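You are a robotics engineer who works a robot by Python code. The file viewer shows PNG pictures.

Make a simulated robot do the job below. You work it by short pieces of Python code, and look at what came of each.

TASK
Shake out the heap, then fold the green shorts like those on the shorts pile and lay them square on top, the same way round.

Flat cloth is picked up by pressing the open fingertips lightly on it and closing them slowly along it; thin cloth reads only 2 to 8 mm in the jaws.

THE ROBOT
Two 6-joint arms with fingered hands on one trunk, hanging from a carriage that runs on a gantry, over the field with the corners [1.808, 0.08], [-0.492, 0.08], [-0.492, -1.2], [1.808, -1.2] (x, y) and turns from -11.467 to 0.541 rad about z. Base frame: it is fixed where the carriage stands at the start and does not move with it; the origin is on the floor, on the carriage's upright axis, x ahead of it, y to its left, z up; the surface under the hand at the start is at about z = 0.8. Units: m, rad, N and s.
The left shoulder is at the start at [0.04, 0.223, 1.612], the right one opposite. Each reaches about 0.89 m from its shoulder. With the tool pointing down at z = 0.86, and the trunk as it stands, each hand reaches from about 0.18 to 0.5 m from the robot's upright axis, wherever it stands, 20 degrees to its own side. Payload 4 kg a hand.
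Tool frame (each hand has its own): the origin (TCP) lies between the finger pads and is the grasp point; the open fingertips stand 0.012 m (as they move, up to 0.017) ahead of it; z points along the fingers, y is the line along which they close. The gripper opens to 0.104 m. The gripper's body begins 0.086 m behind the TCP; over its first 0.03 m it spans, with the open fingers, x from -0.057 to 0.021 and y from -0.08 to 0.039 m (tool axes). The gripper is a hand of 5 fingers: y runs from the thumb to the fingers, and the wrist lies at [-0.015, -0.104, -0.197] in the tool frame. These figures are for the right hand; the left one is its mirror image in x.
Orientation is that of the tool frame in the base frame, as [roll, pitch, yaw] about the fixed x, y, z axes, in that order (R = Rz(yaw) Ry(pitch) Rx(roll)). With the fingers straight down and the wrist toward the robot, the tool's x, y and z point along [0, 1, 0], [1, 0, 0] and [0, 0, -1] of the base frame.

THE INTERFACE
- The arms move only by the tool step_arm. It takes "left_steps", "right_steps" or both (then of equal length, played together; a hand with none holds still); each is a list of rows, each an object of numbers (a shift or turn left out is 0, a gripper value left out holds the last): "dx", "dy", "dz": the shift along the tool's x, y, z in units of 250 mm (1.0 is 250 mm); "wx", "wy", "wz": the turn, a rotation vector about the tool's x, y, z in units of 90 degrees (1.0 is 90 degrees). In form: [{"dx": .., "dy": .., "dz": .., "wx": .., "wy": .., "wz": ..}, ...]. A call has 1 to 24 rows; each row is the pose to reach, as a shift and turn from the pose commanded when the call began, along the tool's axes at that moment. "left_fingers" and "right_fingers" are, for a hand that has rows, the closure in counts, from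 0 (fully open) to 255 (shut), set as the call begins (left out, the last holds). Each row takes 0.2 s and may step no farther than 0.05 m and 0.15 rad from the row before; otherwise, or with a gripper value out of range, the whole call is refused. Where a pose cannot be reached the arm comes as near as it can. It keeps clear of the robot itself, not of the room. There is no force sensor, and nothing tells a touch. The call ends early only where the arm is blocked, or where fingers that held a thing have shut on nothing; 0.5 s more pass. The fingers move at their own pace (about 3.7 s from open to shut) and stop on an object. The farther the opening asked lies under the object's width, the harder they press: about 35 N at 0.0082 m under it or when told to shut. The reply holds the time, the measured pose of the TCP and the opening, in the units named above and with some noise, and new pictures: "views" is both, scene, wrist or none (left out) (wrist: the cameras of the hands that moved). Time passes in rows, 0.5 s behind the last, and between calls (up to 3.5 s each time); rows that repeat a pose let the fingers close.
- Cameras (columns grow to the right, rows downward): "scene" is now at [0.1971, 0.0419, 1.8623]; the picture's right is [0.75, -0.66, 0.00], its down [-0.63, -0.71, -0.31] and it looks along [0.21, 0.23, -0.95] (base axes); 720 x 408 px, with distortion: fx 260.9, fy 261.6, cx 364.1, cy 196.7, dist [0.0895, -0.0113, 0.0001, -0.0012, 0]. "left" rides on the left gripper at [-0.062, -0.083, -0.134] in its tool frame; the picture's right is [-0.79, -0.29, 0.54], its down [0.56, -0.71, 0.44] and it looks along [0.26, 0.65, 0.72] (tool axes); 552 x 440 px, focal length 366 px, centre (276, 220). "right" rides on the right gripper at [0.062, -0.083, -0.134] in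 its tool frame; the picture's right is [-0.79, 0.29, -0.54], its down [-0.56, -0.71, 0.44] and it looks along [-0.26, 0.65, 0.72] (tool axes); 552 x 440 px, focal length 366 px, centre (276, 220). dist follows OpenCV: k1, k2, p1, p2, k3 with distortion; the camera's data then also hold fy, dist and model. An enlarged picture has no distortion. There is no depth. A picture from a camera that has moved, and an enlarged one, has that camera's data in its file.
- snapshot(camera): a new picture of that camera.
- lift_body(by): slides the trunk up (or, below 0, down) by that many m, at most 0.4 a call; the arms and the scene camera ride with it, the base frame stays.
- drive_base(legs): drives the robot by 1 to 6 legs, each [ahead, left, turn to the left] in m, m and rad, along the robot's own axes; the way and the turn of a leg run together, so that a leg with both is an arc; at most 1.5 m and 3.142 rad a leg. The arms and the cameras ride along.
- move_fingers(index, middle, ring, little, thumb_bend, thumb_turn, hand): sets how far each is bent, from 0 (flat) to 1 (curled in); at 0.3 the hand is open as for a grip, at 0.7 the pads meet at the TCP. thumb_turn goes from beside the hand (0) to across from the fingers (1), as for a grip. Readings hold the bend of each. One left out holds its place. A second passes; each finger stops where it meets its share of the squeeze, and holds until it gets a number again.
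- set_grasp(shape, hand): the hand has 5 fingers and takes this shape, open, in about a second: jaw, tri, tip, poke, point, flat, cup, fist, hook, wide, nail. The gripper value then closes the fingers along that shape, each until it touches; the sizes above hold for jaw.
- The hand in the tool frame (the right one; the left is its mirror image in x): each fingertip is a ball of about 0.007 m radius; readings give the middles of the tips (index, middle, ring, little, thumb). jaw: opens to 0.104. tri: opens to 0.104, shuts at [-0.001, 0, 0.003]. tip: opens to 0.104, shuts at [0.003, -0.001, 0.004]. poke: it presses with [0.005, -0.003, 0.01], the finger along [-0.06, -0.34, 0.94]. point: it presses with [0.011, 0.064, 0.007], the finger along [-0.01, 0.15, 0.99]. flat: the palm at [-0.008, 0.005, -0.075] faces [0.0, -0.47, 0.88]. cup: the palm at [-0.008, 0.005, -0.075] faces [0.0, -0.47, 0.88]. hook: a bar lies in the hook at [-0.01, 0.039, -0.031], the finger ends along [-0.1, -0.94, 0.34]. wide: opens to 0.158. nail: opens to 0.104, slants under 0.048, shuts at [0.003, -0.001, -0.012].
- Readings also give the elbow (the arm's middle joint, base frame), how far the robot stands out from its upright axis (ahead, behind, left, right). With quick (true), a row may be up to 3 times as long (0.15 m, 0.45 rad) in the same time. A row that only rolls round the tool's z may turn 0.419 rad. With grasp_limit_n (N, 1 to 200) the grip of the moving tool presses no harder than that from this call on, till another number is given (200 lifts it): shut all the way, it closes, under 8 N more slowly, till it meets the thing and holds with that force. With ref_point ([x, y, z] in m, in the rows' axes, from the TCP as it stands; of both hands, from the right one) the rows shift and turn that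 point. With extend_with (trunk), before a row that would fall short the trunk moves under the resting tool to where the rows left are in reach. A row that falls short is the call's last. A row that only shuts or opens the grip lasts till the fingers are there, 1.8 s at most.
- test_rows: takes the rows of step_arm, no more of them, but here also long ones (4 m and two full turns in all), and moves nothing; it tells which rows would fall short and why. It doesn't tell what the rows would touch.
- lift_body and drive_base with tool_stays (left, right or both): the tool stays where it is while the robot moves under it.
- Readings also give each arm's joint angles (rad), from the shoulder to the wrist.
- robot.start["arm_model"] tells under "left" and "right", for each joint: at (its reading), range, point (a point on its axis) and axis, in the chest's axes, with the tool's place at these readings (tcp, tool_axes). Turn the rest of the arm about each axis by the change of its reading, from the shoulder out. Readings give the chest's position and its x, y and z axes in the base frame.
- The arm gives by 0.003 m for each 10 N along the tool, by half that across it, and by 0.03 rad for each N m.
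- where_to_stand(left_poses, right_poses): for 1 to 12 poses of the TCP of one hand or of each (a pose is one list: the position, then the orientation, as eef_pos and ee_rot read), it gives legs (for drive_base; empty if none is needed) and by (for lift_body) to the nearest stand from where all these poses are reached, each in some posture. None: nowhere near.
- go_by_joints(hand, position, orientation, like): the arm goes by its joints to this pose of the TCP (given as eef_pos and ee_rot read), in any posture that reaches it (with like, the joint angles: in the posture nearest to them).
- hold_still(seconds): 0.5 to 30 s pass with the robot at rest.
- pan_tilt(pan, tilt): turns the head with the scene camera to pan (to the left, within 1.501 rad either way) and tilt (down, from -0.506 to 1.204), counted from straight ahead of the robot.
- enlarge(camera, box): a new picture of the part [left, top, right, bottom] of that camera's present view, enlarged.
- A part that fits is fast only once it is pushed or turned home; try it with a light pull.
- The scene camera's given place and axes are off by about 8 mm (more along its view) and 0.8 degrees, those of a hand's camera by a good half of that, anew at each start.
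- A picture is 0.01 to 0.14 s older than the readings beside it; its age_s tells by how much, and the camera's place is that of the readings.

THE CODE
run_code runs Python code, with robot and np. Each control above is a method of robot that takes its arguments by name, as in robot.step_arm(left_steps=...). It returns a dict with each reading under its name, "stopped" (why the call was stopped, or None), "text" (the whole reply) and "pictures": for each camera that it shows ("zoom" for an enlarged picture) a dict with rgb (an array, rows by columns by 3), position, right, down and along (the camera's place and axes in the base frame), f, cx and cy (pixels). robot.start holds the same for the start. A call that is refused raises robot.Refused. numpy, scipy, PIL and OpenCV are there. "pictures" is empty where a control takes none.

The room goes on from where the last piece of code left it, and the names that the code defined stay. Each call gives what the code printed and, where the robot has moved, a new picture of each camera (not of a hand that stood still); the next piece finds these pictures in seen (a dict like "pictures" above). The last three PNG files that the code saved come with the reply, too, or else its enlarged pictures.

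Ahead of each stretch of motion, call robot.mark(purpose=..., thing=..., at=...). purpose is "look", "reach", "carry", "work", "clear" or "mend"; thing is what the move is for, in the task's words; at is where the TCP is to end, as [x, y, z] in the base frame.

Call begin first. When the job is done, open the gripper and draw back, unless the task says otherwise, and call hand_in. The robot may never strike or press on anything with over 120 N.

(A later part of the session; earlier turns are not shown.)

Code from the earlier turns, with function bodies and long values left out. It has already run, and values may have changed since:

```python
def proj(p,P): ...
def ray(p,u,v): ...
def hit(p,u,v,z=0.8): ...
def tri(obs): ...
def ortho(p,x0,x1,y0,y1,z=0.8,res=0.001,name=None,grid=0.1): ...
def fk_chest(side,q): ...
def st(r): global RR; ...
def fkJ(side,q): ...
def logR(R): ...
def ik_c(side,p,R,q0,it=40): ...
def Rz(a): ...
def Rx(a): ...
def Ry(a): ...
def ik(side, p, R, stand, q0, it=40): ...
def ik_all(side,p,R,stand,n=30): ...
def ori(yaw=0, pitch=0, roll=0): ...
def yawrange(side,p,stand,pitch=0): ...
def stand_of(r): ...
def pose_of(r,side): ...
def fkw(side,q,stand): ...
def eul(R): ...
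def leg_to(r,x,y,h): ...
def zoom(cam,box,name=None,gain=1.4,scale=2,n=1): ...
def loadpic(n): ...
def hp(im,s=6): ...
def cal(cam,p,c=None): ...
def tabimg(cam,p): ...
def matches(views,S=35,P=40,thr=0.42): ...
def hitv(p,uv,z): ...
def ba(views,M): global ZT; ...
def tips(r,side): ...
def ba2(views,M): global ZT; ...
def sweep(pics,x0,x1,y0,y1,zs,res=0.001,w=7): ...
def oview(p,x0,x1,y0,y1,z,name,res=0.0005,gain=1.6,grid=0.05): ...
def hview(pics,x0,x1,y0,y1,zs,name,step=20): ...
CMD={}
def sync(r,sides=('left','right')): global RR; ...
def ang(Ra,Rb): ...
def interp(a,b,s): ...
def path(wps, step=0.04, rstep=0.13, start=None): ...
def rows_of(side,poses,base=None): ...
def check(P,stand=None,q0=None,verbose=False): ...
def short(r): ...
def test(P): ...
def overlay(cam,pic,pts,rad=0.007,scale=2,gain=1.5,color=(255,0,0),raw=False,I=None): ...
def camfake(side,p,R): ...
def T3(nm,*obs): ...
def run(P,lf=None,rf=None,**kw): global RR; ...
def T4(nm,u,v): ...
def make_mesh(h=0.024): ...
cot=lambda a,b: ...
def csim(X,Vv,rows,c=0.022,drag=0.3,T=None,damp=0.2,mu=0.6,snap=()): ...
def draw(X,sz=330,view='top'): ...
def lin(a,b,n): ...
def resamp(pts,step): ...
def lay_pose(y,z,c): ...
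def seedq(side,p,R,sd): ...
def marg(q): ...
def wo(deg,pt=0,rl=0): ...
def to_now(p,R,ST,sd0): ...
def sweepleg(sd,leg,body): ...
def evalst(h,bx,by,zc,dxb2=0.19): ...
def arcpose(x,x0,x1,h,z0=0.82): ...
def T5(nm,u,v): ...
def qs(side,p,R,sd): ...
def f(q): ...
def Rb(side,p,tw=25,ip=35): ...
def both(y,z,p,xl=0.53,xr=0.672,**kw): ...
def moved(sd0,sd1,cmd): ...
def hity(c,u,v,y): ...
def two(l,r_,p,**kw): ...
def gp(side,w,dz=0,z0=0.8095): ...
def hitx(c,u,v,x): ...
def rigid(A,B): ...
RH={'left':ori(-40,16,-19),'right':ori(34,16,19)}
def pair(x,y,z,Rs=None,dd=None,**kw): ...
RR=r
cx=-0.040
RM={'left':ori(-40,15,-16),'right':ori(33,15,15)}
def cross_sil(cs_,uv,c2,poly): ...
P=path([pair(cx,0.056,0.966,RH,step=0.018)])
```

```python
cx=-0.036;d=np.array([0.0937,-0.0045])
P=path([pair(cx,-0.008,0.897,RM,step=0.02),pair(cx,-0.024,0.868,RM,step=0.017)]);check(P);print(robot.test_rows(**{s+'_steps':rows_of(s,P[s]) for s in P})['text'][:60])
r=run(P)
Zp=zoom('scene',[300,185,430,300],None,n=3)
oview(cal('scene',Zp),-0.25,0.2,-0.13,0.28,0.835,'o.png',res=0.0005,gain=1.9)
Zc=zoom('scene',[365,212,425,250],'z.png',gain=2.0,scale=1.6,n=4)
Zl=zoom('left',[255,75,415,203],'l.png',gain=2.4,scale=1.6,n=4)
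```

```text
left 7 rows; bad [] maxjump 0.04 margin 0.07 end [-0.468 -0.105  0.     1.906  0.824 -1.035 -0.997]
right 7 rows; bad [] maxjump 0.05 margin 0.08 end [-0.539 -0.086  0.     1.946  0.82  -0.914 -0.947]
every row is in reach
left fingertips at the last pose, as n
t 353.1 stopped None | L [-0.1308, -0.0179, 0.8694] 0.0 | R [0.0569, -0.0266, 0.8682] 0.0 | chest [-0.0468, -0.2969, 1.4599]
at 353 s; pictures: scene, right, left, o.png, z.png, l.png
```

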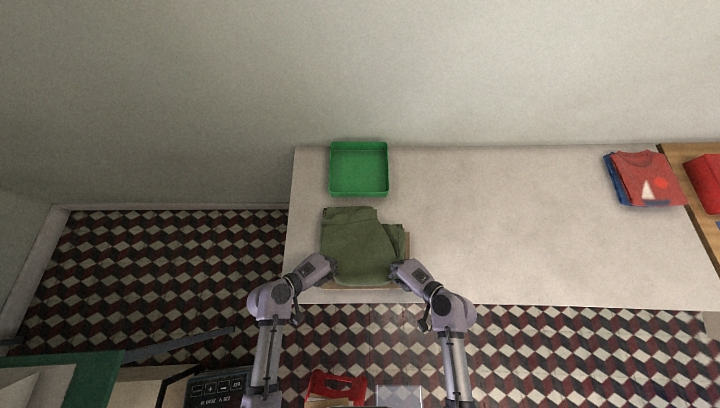

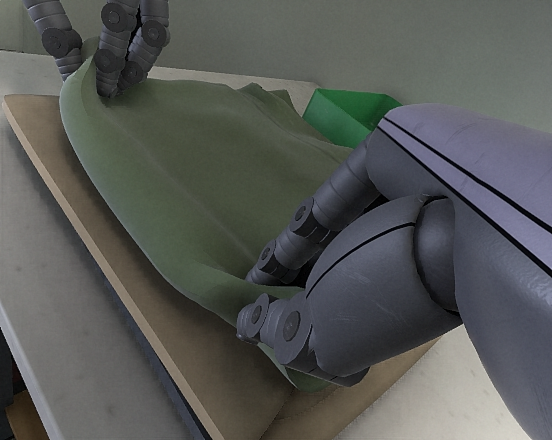

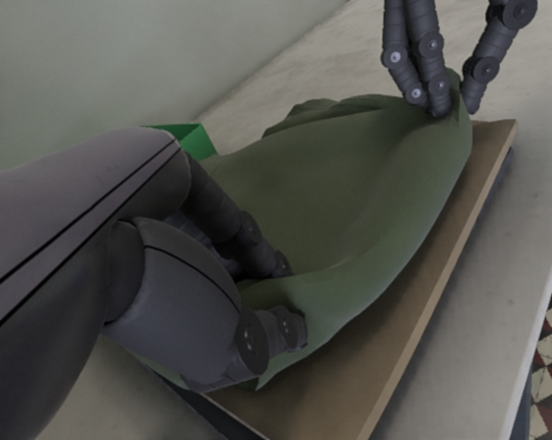

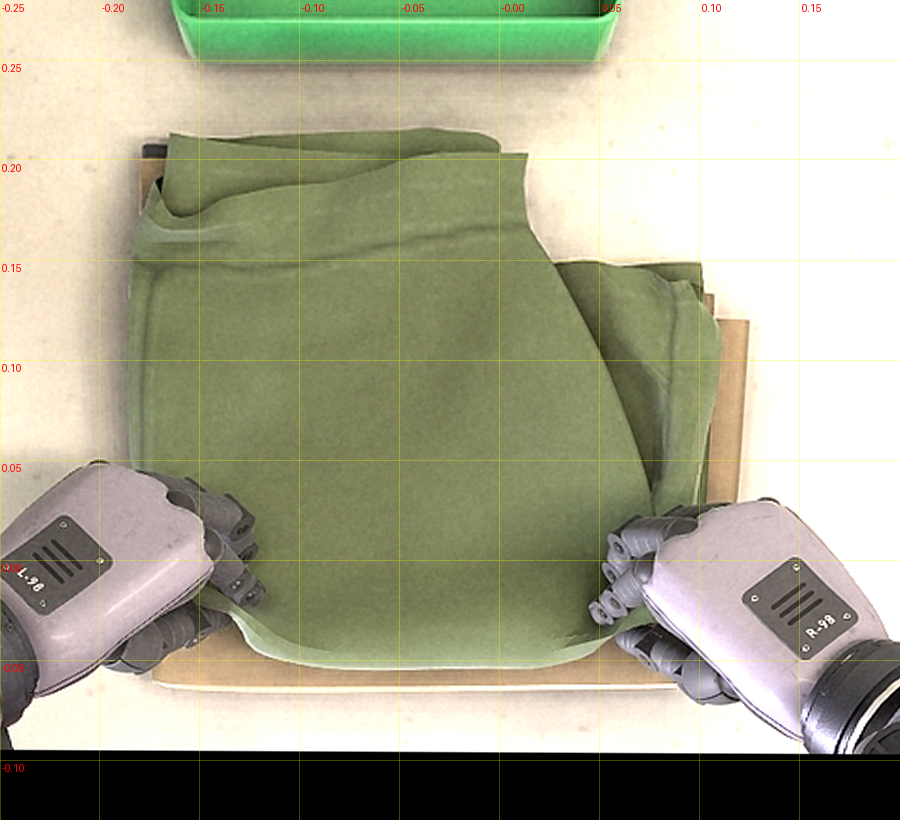

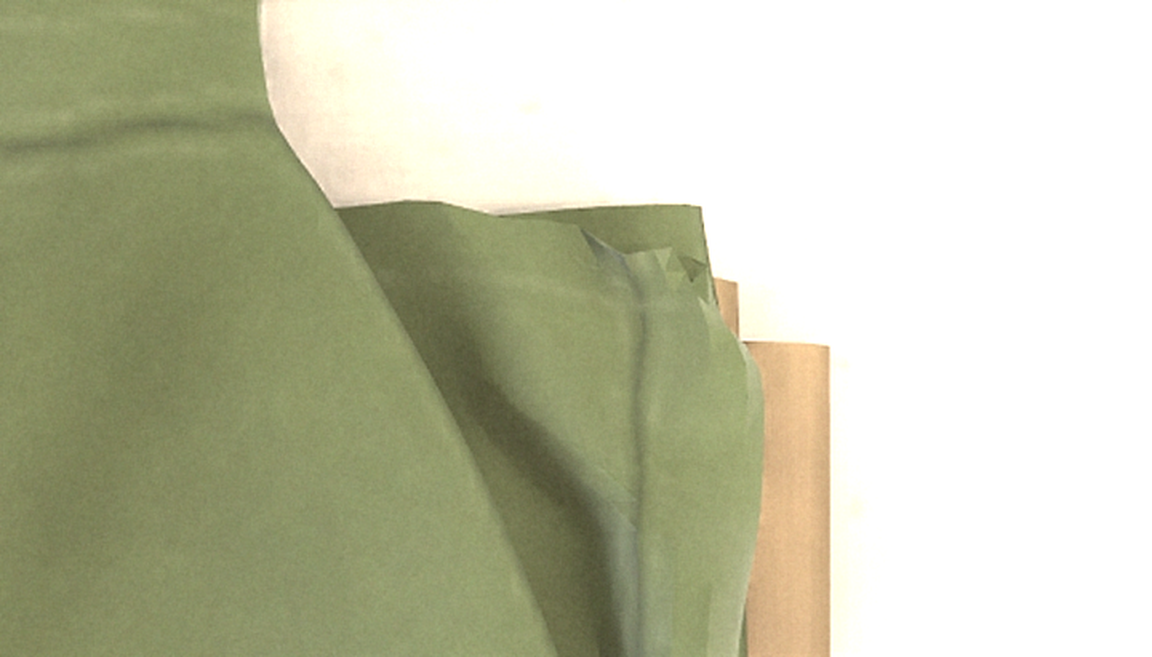

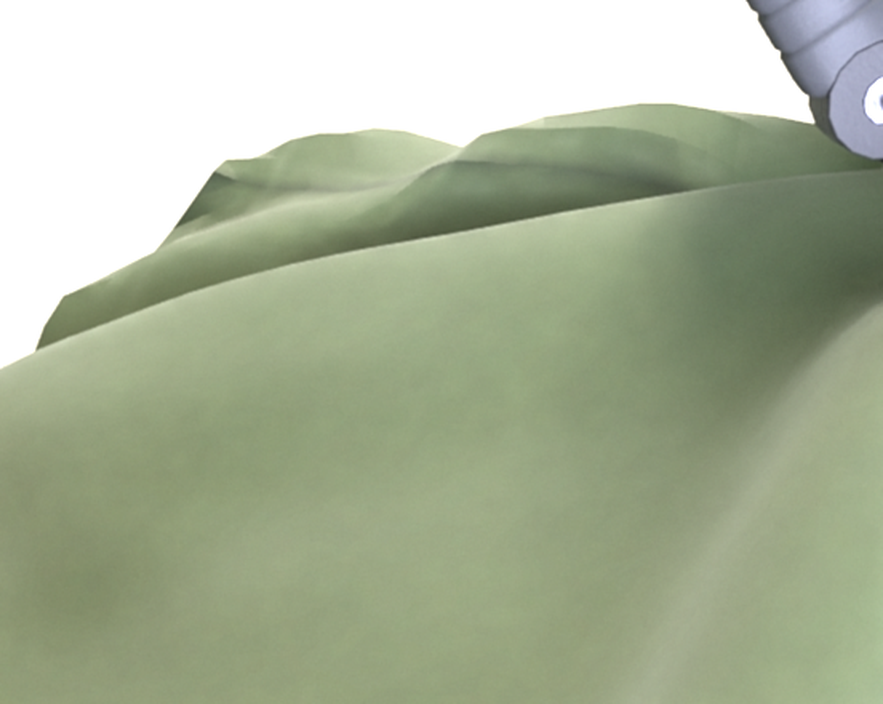

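```python
cS=cal('scene',Zp0) if 'Zp0' in globals() else None
cr=cal('right',seen['right']);cl=cal('left',seen['left'])
print('front-left top', hity(cr,4,95,-0.060), hitx(cr,4,95,-0.175))
print('front-right top', hity(cl,514,120,-0.060), hitx(cl,514,120,0.098))
cs=cal('scene',Zc);c2=cal('left',Zl);k=2/1.6
T3('crest',(cs,420*k,201*k),(c2,65*k,297*k))
T3('seam valley',(cs,628*k,255*k),(c2,215*k,175*k))
```

```text
front-left top [-0.169 -0.06   0.832] [-0.175 -0.058  0.829]
front-right top [ 0.096 -0.06   0.826] [ 0.098 -0.06   0.825]
crest [0.043 0.143 0.855] [[3.5, 3.2], [-4.8, 1.7]]
seam valley [0.082 0.133 0.857] [[-0.1, -0.2], [0.3, 0.1]]
at 353 s; pictures: none, as the robot has not moved
```

```python
RL={'left':ori(-41,14,-14),'right':ori(32,14,13)}
P=path([{'left':([-0.130,-0.026,0.852],RL['left']),'right':([0.058,-0.036,0.850],RL['right']),'n':2}]);check(P)
# opening: TCP retreats along -tool y so that the fingers rest and the thumb leaves
E={s:P[s][-1] for s in P}
def openpose(s,w):
    p,R=E[s];y=R[:,1].copy();y[2]=0
    return (p-y*w/2*0.8+np.array([0,0,0.004*w/0.04]),R)
Po={s:[openpose(s,w) for w in np.linspace(0,0.045,9)[1:]] for s in E};check(Po)
print(robot.test_rows(**{s+'_steps':rows_of(s,P[s]+Po[s]) for s in P})['text'][:60])
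r=run(P)
robot.mark(purpose='clear',thing='folded green shorts',at=[0.12,-0.08,0.92])
r=run(Po,lf=145,rf=145)
print(tips(r,'left').round(3),tips(r,'right').round(3))
Zp=zoom('scene',[300,185,430,305],None,n=3)
oview(cal('scene',Zp),-0.25,0.2,-0.13,0.28,0.835,'o.png',res=0.0005,gain=1.9)
```

```text
left 2 rows; bad [] maxjump 0.03 margin 0.07 end [-0.473 -0.12   0.     1.867  0.8   -1.006 -1.05 ]
right 2 rows; bad [] maxjump 0.03 margin 0.08 end [-0.552 -0.111  0.     1.902  0.79  -0.854 -0.987]
left 8 rows; bad [] maxjump 0.06 margin 0.07 end [-0.514 -0.083  0.     1.907  0.833 -1.    -1.044]
right 8 rows; bad [] maxjump 0.06 margin 0.08 end [-0.597 -0.08   0.     1.94   0.821 -0.844 -0.987]
every row is in reach
left fingertips at the last pose, as n
t 354.3 stopped None | L [-0.1309, -0.0225, 0.856] 0.0 | R [0.0571, -0.0328, 0.854] 0.0 | chest [-0.0466, -0.2965, 1.4601]
  off left [-0.001  0.003  0.004] 0.01
  off right [-0.001  0.003  0.004] 0.008
t 356.4 stopped None | L [-0.1427, -0.0377, 0.8576] 0.0457 | R [0.0664, -0.0497, 0.8552] 0.0461 | chest [-0.0467, -0.2972, 1.4598]
[[-0.117 -0.021  0.863]
 [-0.129 -0.009  0.859]
 [-0.143  0.004  0.859]
 [-0.162  0.018  0.864]
 [-0.161 -0.06   0.847]] [[ 0.043 -0.029  0.86 ]
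 [ 0.058 -0.019  0.857]
 [ 0.074 -0.009  0.857]
 [ 0.094  0.001  0.863]
 [ 0.081 -0.074  0.845]]
at 356 s; pictures: scene, right, left, o.png
```

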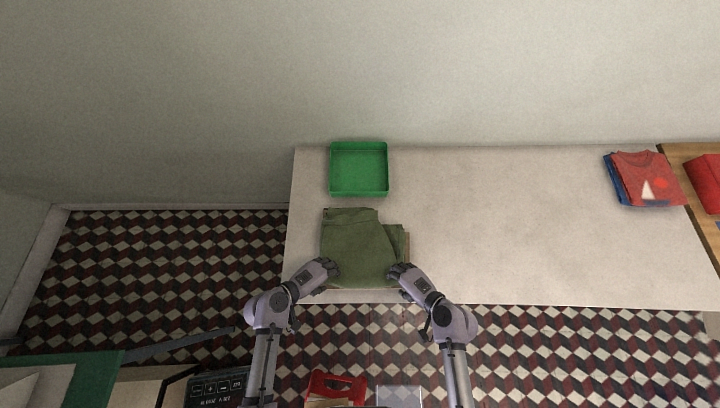

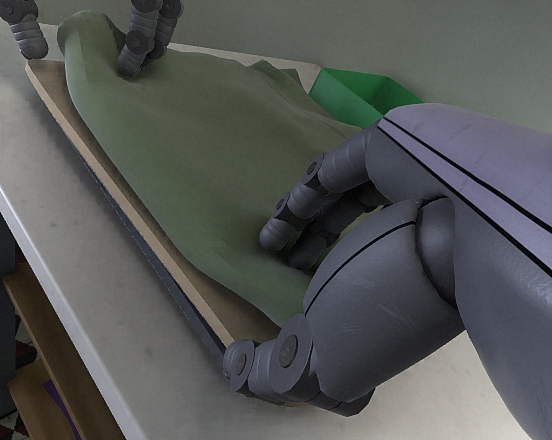

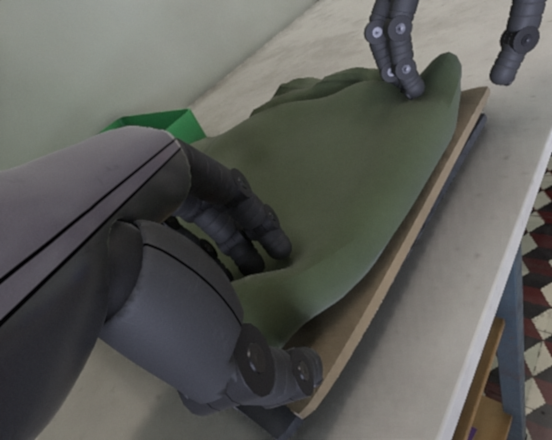

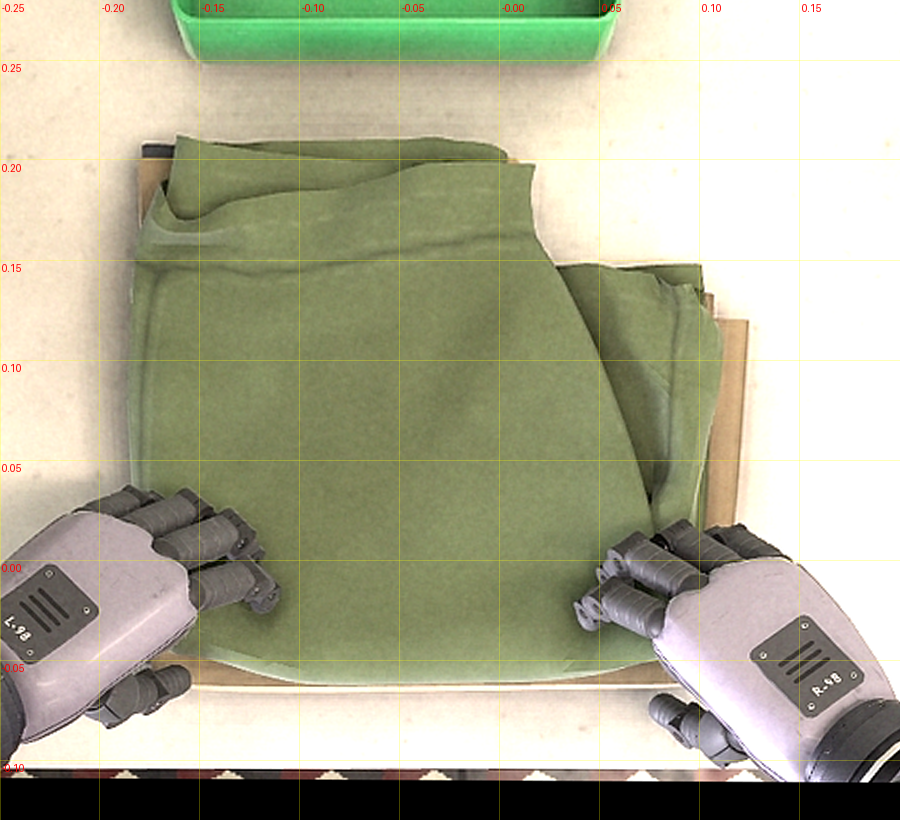

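```python
pl,pr=CMD['left'][0],CMD['right'][0]
P=path([{'left':(pl+[-0.003,0.003,0.035],None),'right':(pr+[0.003,0.003,0.035],None),'n':2},{'left':([-0.225,-0.065,0.925],ori(-35,14,-10)),'right':([0.15,-0.07,0.925],ori(32,14,10))}]);check(P)
r=run(P)
Zp=zoom('scene',[300,185,430,305],'z.png',gain=1.9,scale=2,n=4)
oview(cal('scene',Zp),-0.25,0.2,-0.13,0.28,0.84,'o.png',res=0.0005,gain=1.9)
```

```text
left 5 rows; bad [] maxjump 0.10 margin 0.10 end [-0.739  0.186  0.     2.212  0.866 -0.827 -0.784]
right 5 rows; bad [] maxjump 0.13 margin 0.10 end [-0.771  0.246  0.     2.211  0.881 -0.747 -0.735]
t 357.9 stopped None | L [-0.2264, -0.064, 0.9258] 0.0456 | R [0.1493, -0.0692, 0.9255] 0.0461 | chest [-0.0468, -0.2973, 1.4598]
at 358 s; pictures: scene, right, left, z.png, o.png
```

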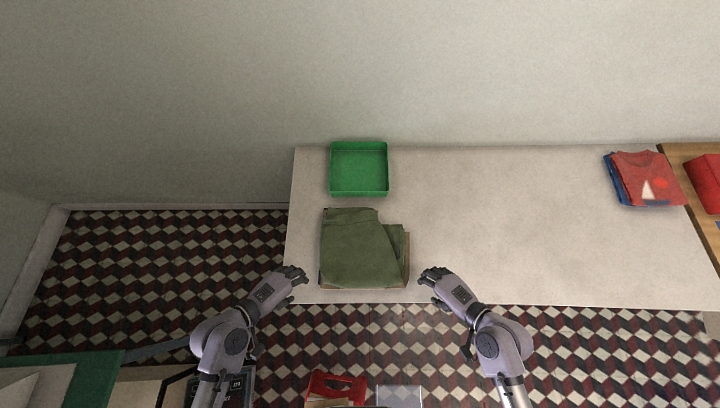

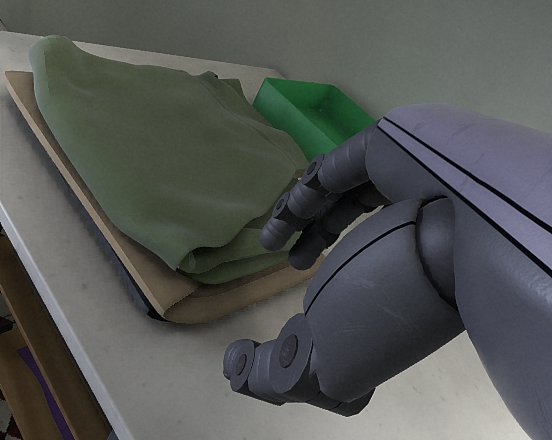

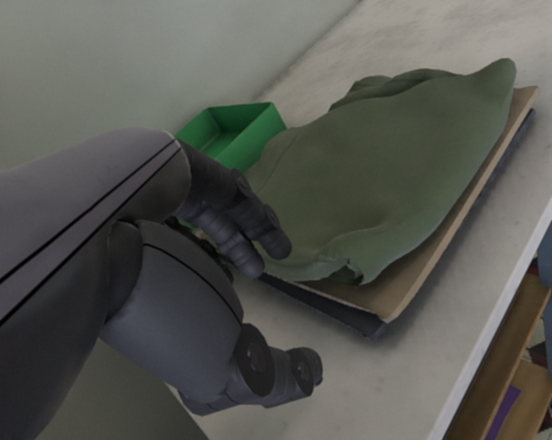

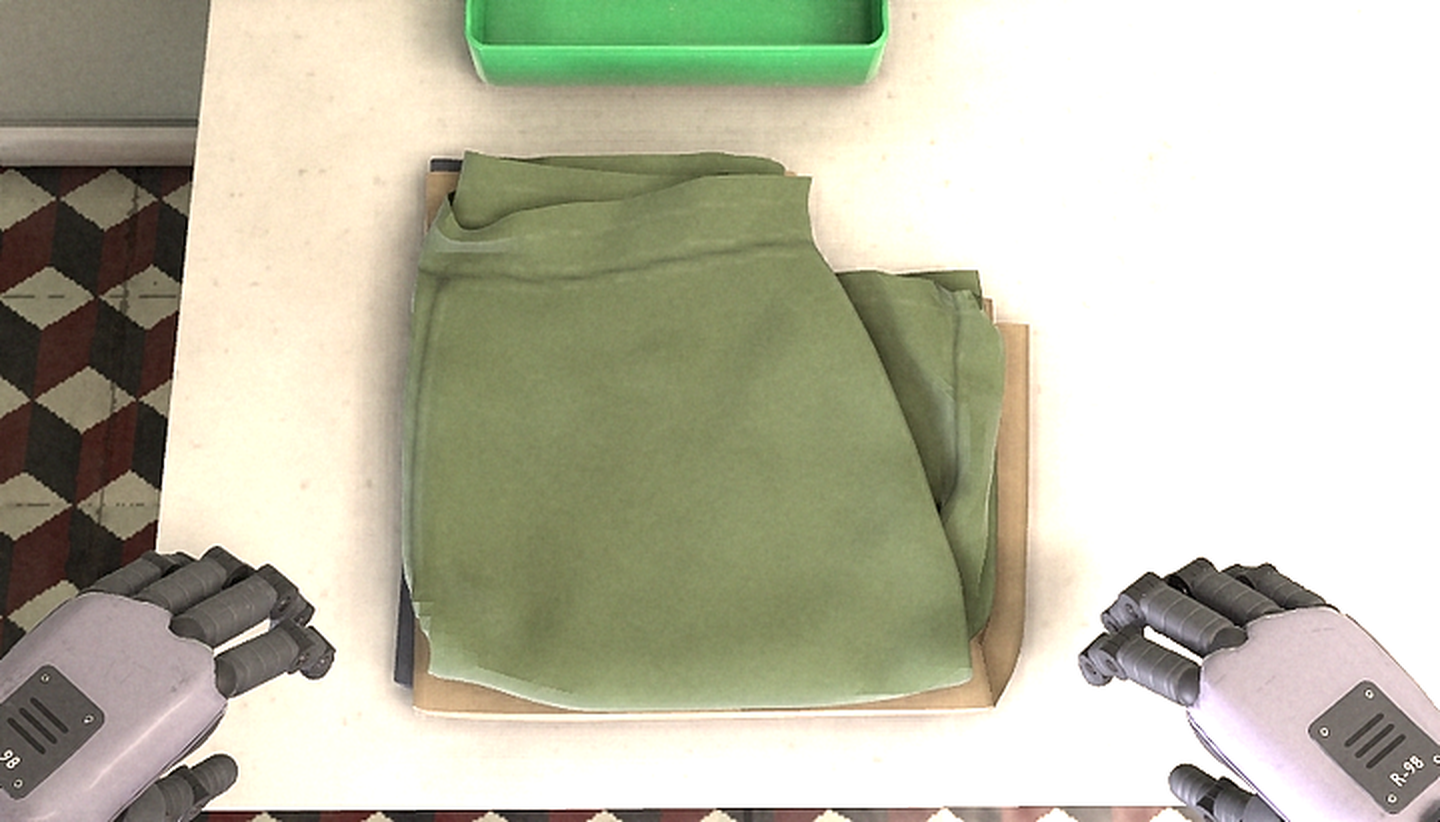

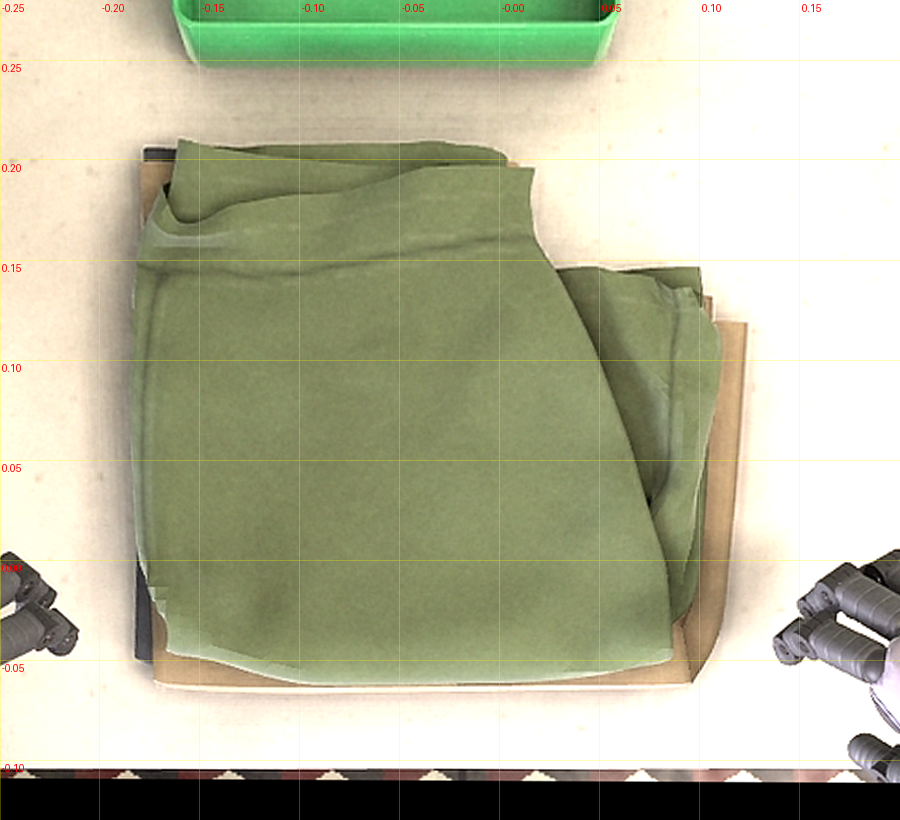

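```python
Zr=zoom('right',[0,10,320,330],'r.png',gain=2.4,scale=2,n=4)
Zl=zoom('left',[235,30,552,345],'l.png',gain=2.6,scale=2,n=4)
cr=cal('right',seen['right']);cl=cal('left',seen['left']);cs=cal('scene',Zp)
print('left corner prof',[hitx(cr,u,v,-0.165).round(3).tolist() for u,v in [(35,90),(30,55),(37,41),(55,35),(70,40),(85,52),(130,62),(200,75),(212,71),(238,79)]])
print('right corner prof',[hitx(cl,u,v,0.085).round(3).tolist() for u,v in [(512,95),(516,70),(505,58),(490,63),(470,74),(420,69),(375,76)]])
```

```text
left corner prof [[-0.165, -0.037, 0.817], [-0.165, -0.043, 0.852], [-0.165, -0.038, 0.865], [-0.165, -0.024, 0.873], [-0.165, -0.011, 0.87], [-0.165, 0.004, 0.86], [-0.165, 0.052, 0.855], [-0.165, 0.151, 0.848], [-0.165, 0.168, 0.855], [-0.165, 0.22, 0.847]]
right corner prof [[0.085, -0.044, 0.826], [0.085, -0.049, 0.851], [0.085, -0.042, 0.864], [0.085, -0.029, 0.861], [0.085, -0.01, 0.852], [0.085, 0.04, 0.864], [0.085, 0.098, 0.862]]
at 358 s; pictures: r.png, l.png
```

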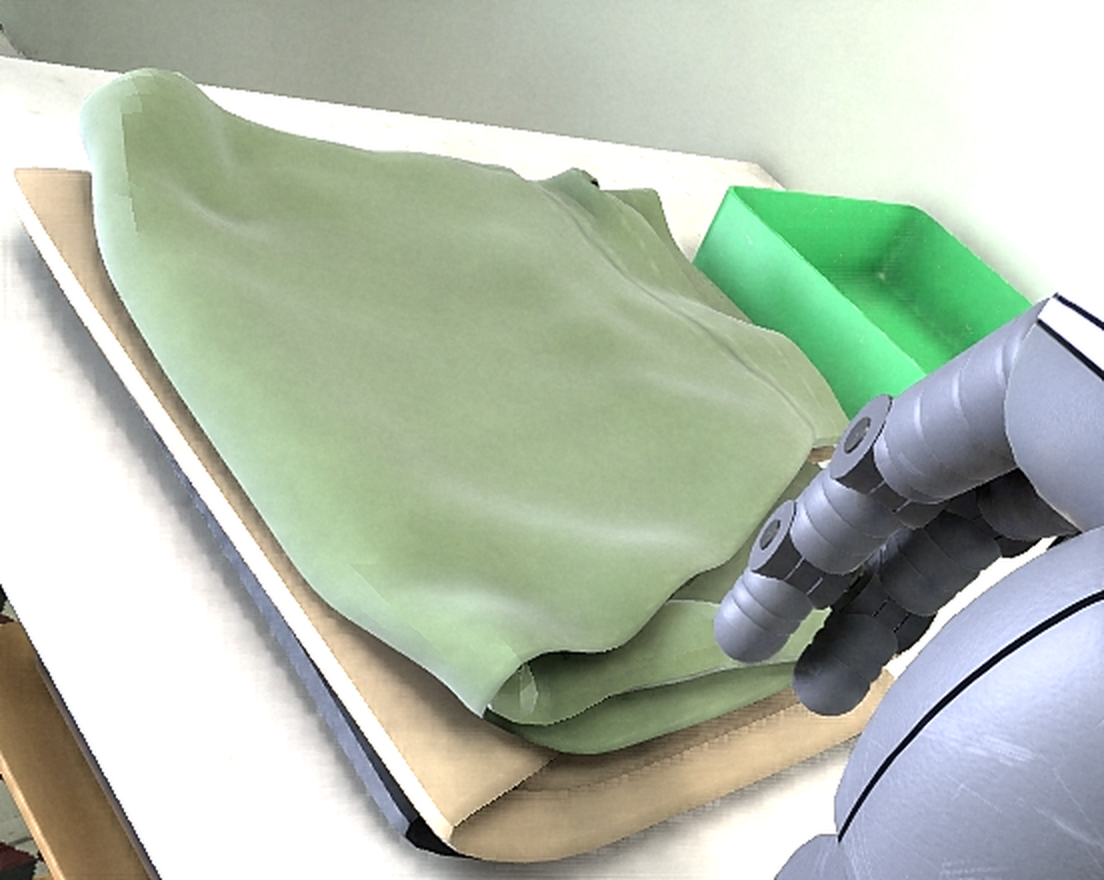

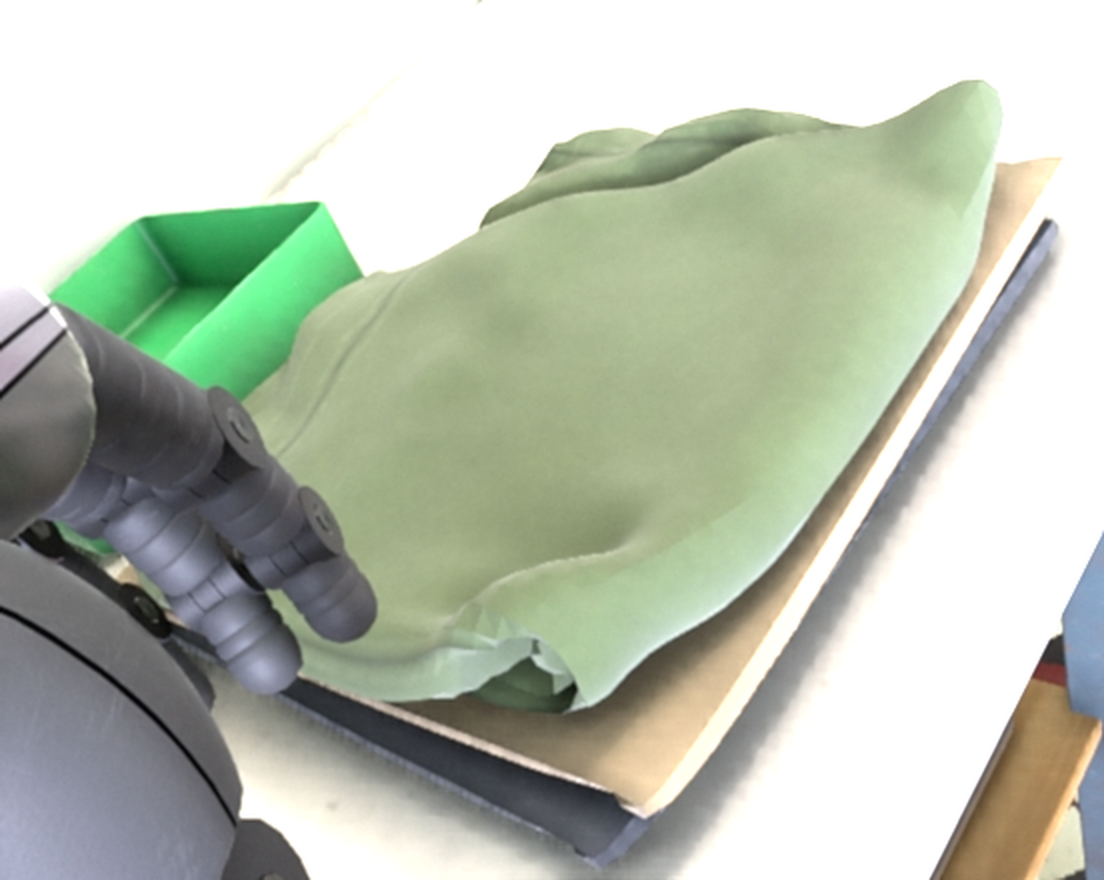

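```python
RPt={'left':ori(-35,12,-10),'right':ori(30,12,10)}
def pat(side,xy,z):
    R=RPt[side];t=np.array(RR[side+'_fingertips'])@R.T;mid=(t[0]+t[1])/2
    return (np.r_[np.array(xy)-mid[:2],z-t[1,2]],R)
up={'left':pat('left',(-0.143,-0.029),0.893),'right':pat('right',(0.062,-0.037),0.890)}
dn={'left':pat('left',(-0.147,-0.035),0.849),'right':pat('right',(0.065,-0.042),0.847)}
off={s:(dn[s][0]+[0,0,0.04],dn[s][1]) for s in dn}
P=path([up|{'step':0.035},dn|{'n':3},dn|{'n':2},off|{'n':2},{'left':([-0.235,-0.075,0.945],ori(-30,14,-8)),'right':([0.16,-0.08,0.945],ori(28,14,8))}]);check(P)
print(robot.test_rows(**{s+'_steps':rows_of(s,P[s]) for s in P})['text'][:60])
for s in dn:print((dn[s][0]+np.array(RR[s+'_fingertips'])@dn[s][1].T).round(3))
```

```text
left 13 rows; bad [] maxjump 0.13 margin 0.05 end [-0.829  0.164  0.     2.297  0.757 -0.752 -0.696]
right 13 rows; bad [] maxjump 0.14 margin 0.05 end [-0.857  0.24   0.     2.292  0.77  -0.675 -0.639]
every row is in reach
left fingertips at the last pose, as n
[[-0.14  -0.04   0.852]
 [-0.154 -0.03   0.849]
 [-0.17  -0.019  0.85 ]
 [-0.189 -0.007  0.857]
 [-0.181 -0.084  0.839]]
[[ 0.057 -0.046  0.849]
 [ 0.073 -0.038  0.847]
 [ 0.089 -0.028  0.848]
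 [ 0.109 -0.019  0.855]
 [ 0.094 -0.094  0.836]]
at 358 s; pictures: scene
```

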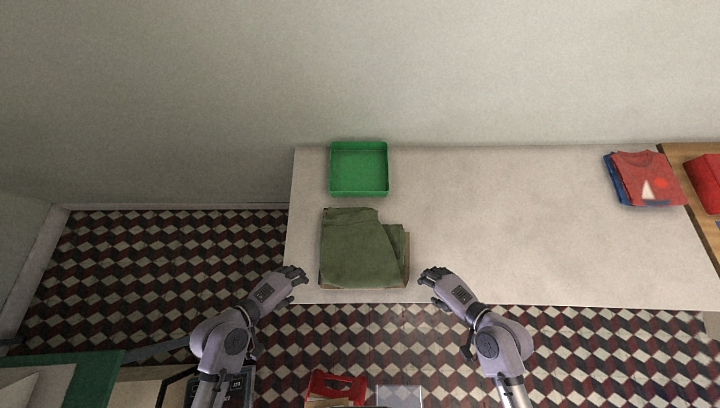

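```python
n1=len(path([up|{'step':0.035},dn|{'n':3},dn|{'n':2}])['left'])
robot.mark(purpose='work',thing='folded green shorts, corners of the fold pressed flat',at=dn['right'][0].tolist())
r=run({s:P[s][:n1-2] for s in P})
robot.mark(purpose='clear',thing='folded green shorts',at=[0.16,-0.08,0.945])
r=run({s:P[s][n1:] for s in P})
Zp=zoom('scene',[300,185,430,305],None,n=4)
oview(cal('scene',Zp),-0.25,0.2,-0.13,0.28,0.84,'o.png',res=0.0005,gain=1.9)
Zr=zoom('right',[0,10,320,350],'r.png',gain=2.4,scale=2,n=4)
Zl=zoom('left',[235,30,552,365],'l.png',gain=2.6,scale=2,n=4)
```

```text
t 359.7 stopped None | L [-0.1646, -0.0571, 0.8506] 0.0462 | R [0.0793, -0.0669, 0.8475] 0.0452 | chest [-0.0466, -0.297, 1.46]
  off left [-0.001  0.003  0.002] 0.012
t 361.4 stopped None | L [-0.2355, -0.0741, 0.9466] 0.0457 | R [0.1593, -0.0789, 0.9454] 0.0449 | chest [-0.0467, -0.2972, 1.4598]
at 361 s; pictures: scene, right, left, o.png, r.png, l.png
```

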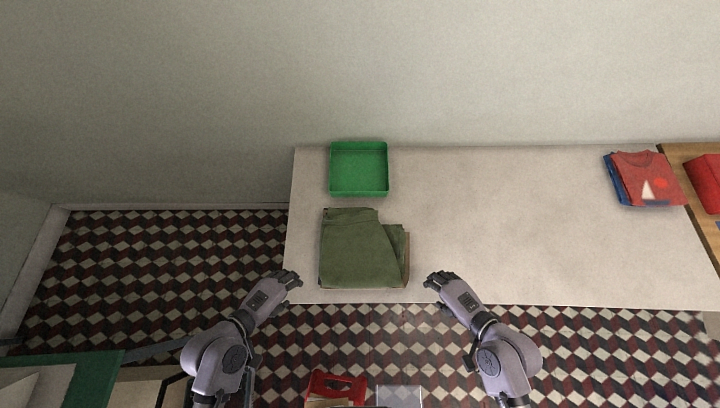

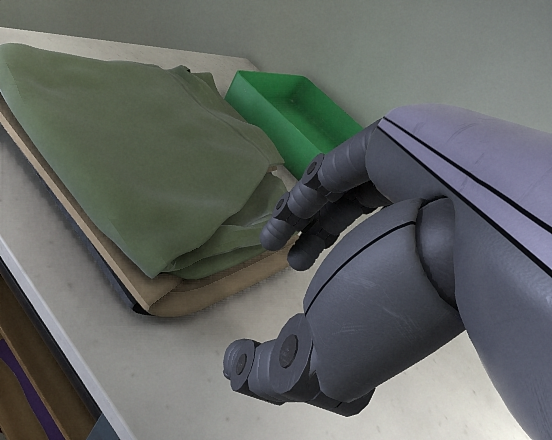

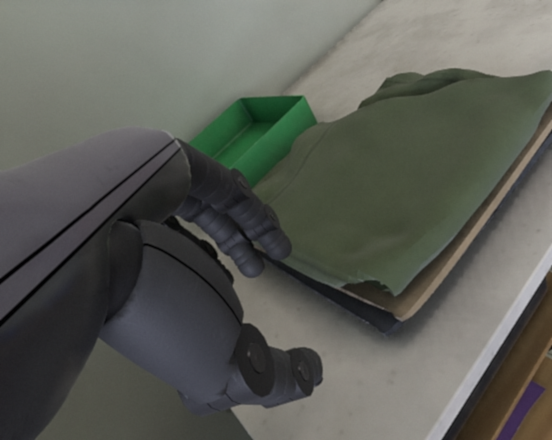

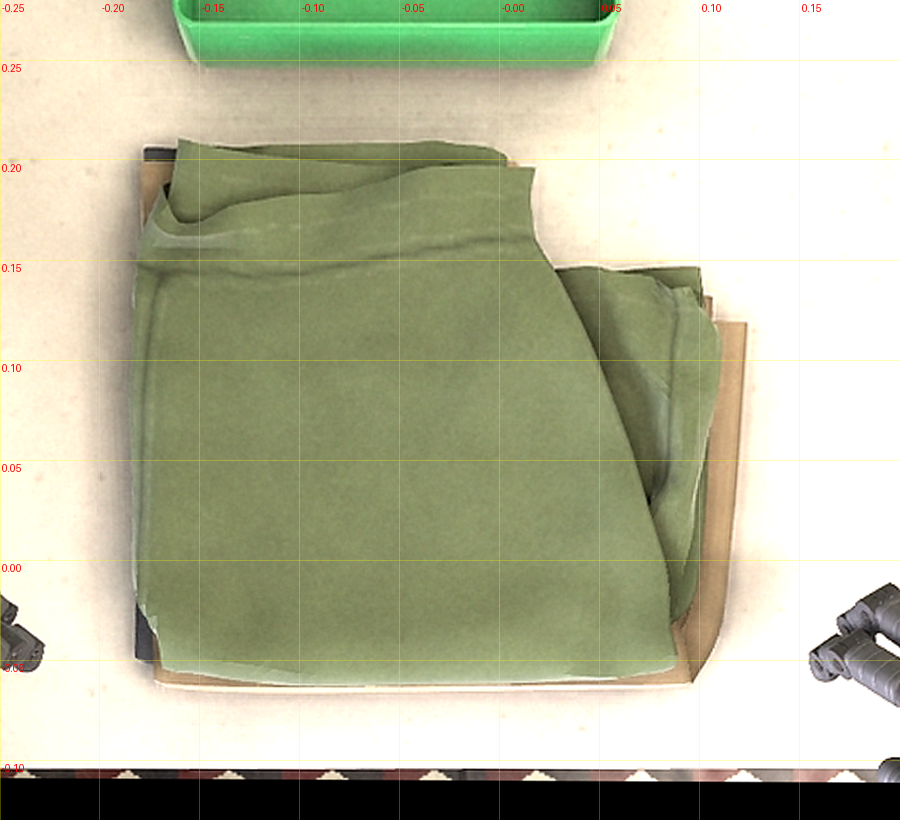

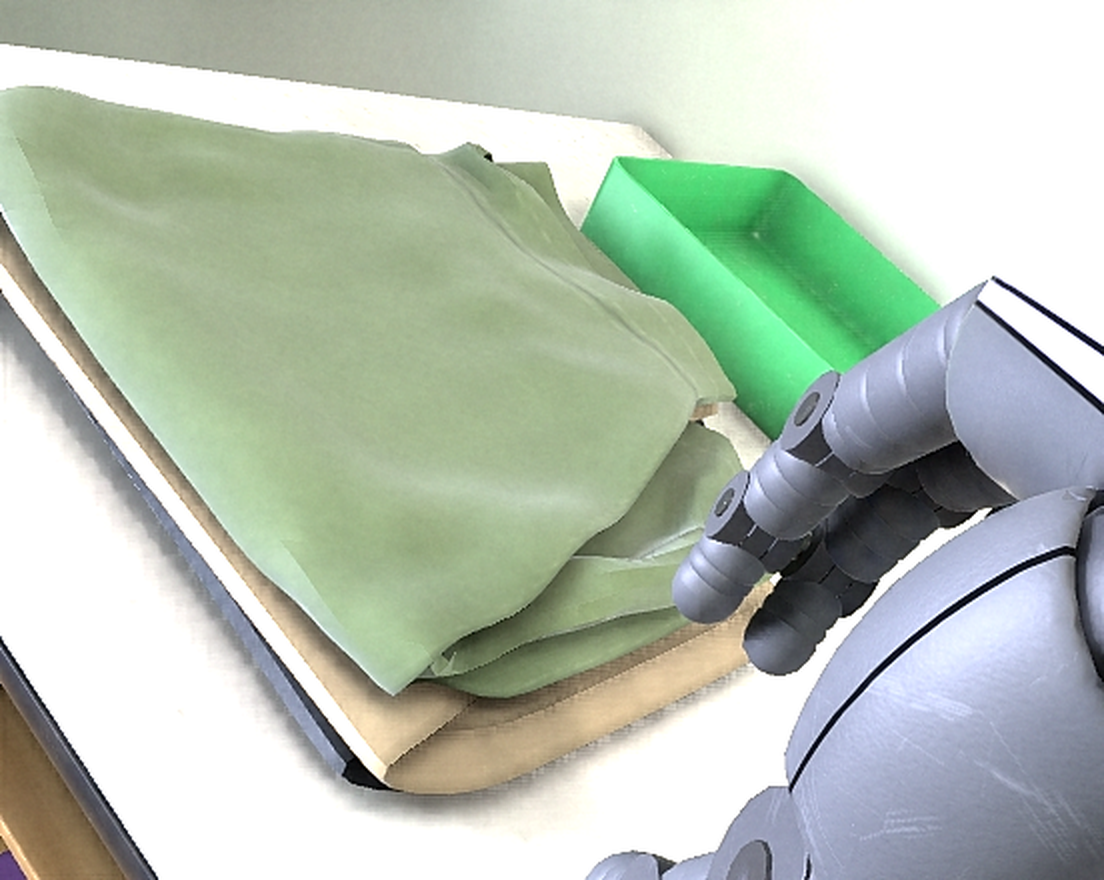

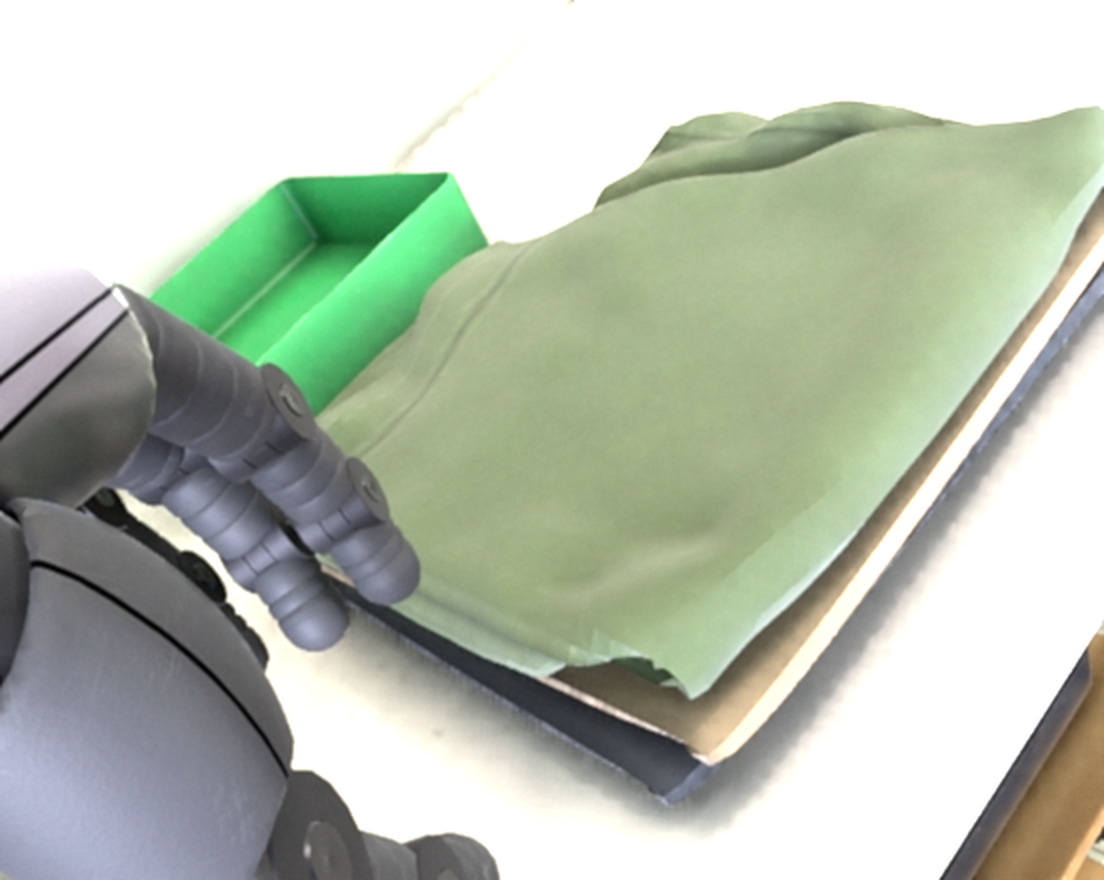

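```python
P=path([{'left':([-0.30,-0.07,1.02],ori(-20,14,-5)),'right':([0.215,-0.07,1.02],ori(20,14,5)),'step':0.025}]);check(P)
t=robot.test_rows(**{s+'_steps':rows_of(s,P[s]) for s in P})['text'];print(t[:80])
if t.startswith('every'):
    robot.mark(purpose='clear',thing='folded green shorts',at=[0.215,-0.07,1.02])
    r=run(P,lf=0,rf=0)
Zp=zoom('scene',[280,130,450,310],'z.png',gain=1.8,scale=2,n=4)
oview(cal('scene',Zp),-0.25,0.2,-0.13,0.49,0.835,'o.png',res=0.0007,gain=1.8)
```

```text
left 4 rows; bad [] maxjump 0.21 margin 0.05 end [-1.016  0.45   0.     2.466  0.364 -0.52  -0.055]
right 4 rows; bad [] maxjump 0.21 margin 0.06 end [-1.022  0.51   0.     2.451  0.345 -0.485  0.004]
every row is in reach
left fingertips at the last pose, as now bent (base frame)
t 363.3 stopped None | L [-0.3015, -0.0694, 1.0204] 0.102 | R [0.2135, -0.0695, 1.0204] 0.0967 | chest [-0.0468, -0.2973, 1.4598]
at 364 s; pictures: scene, right, left, z.png, o.png
```

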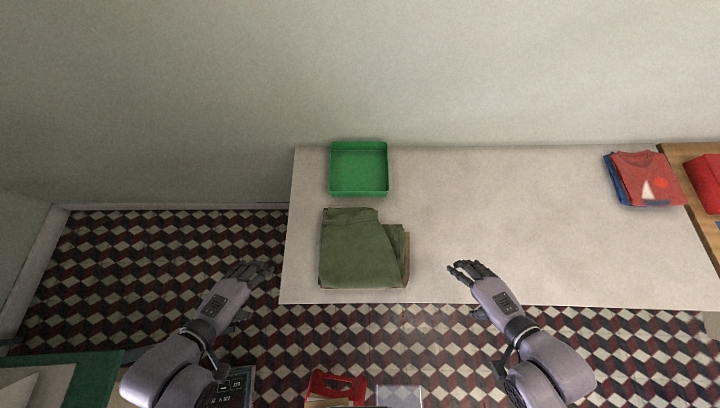

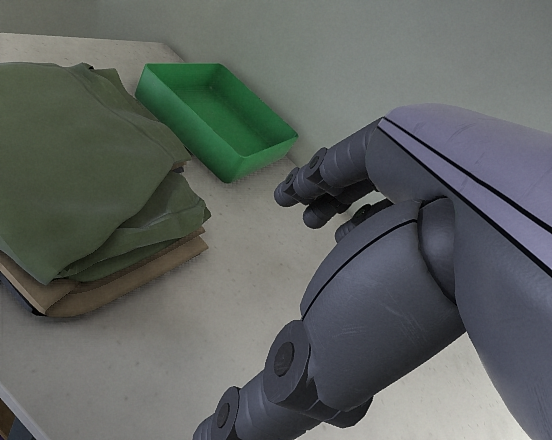

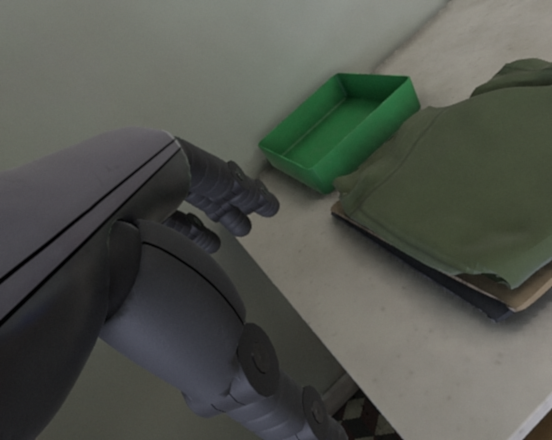

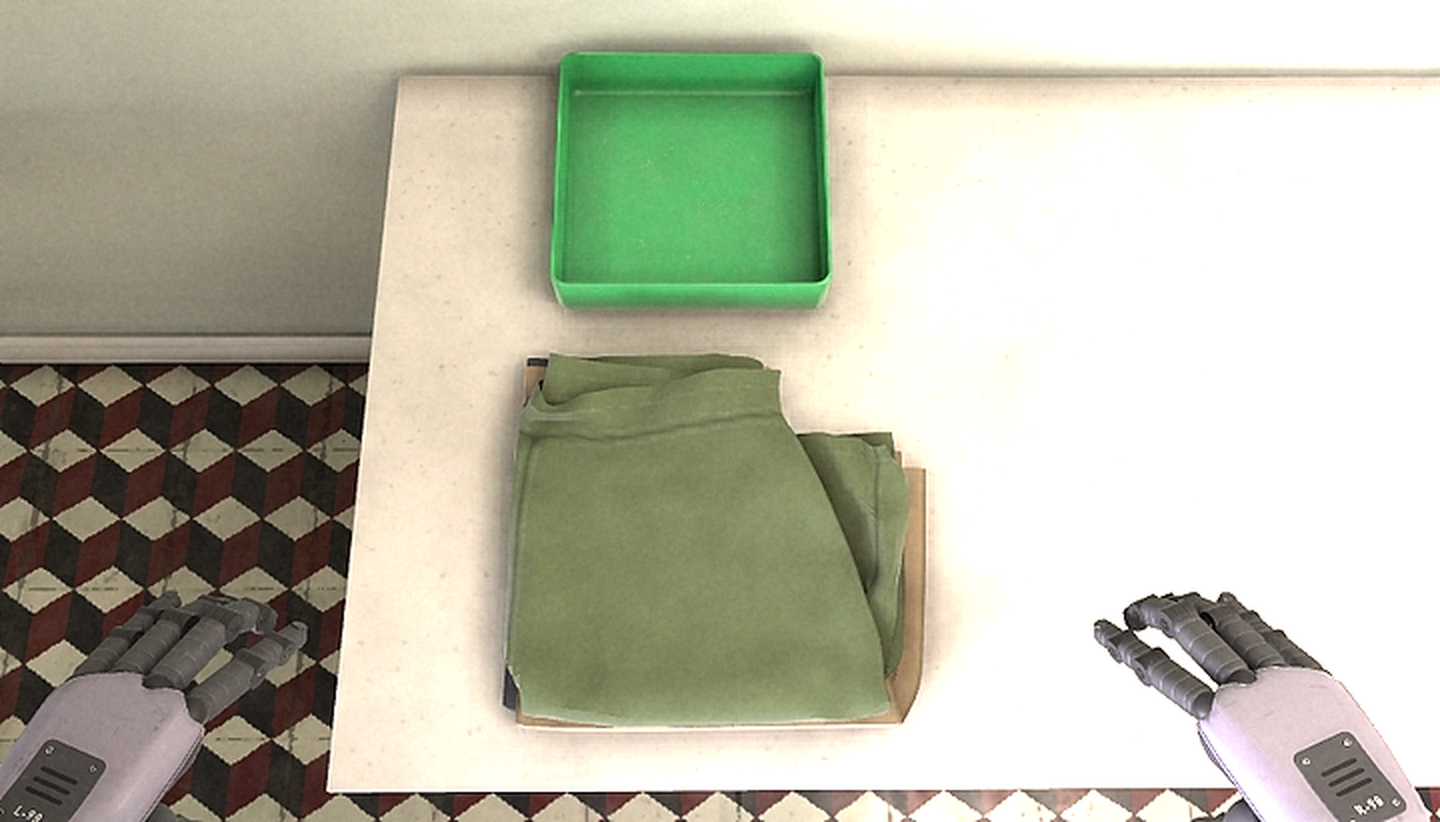

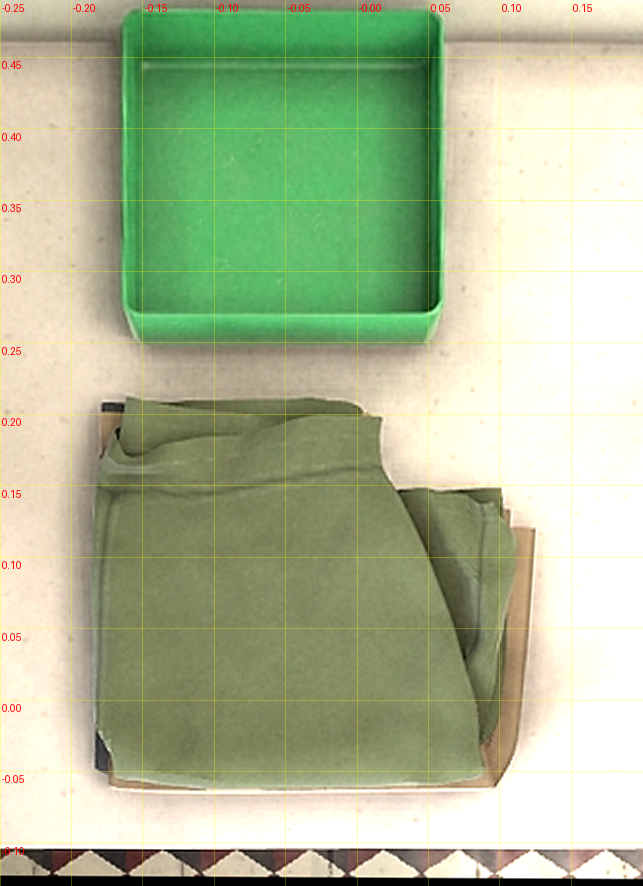

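Request:
hand_in()

```text
Handed in.
```

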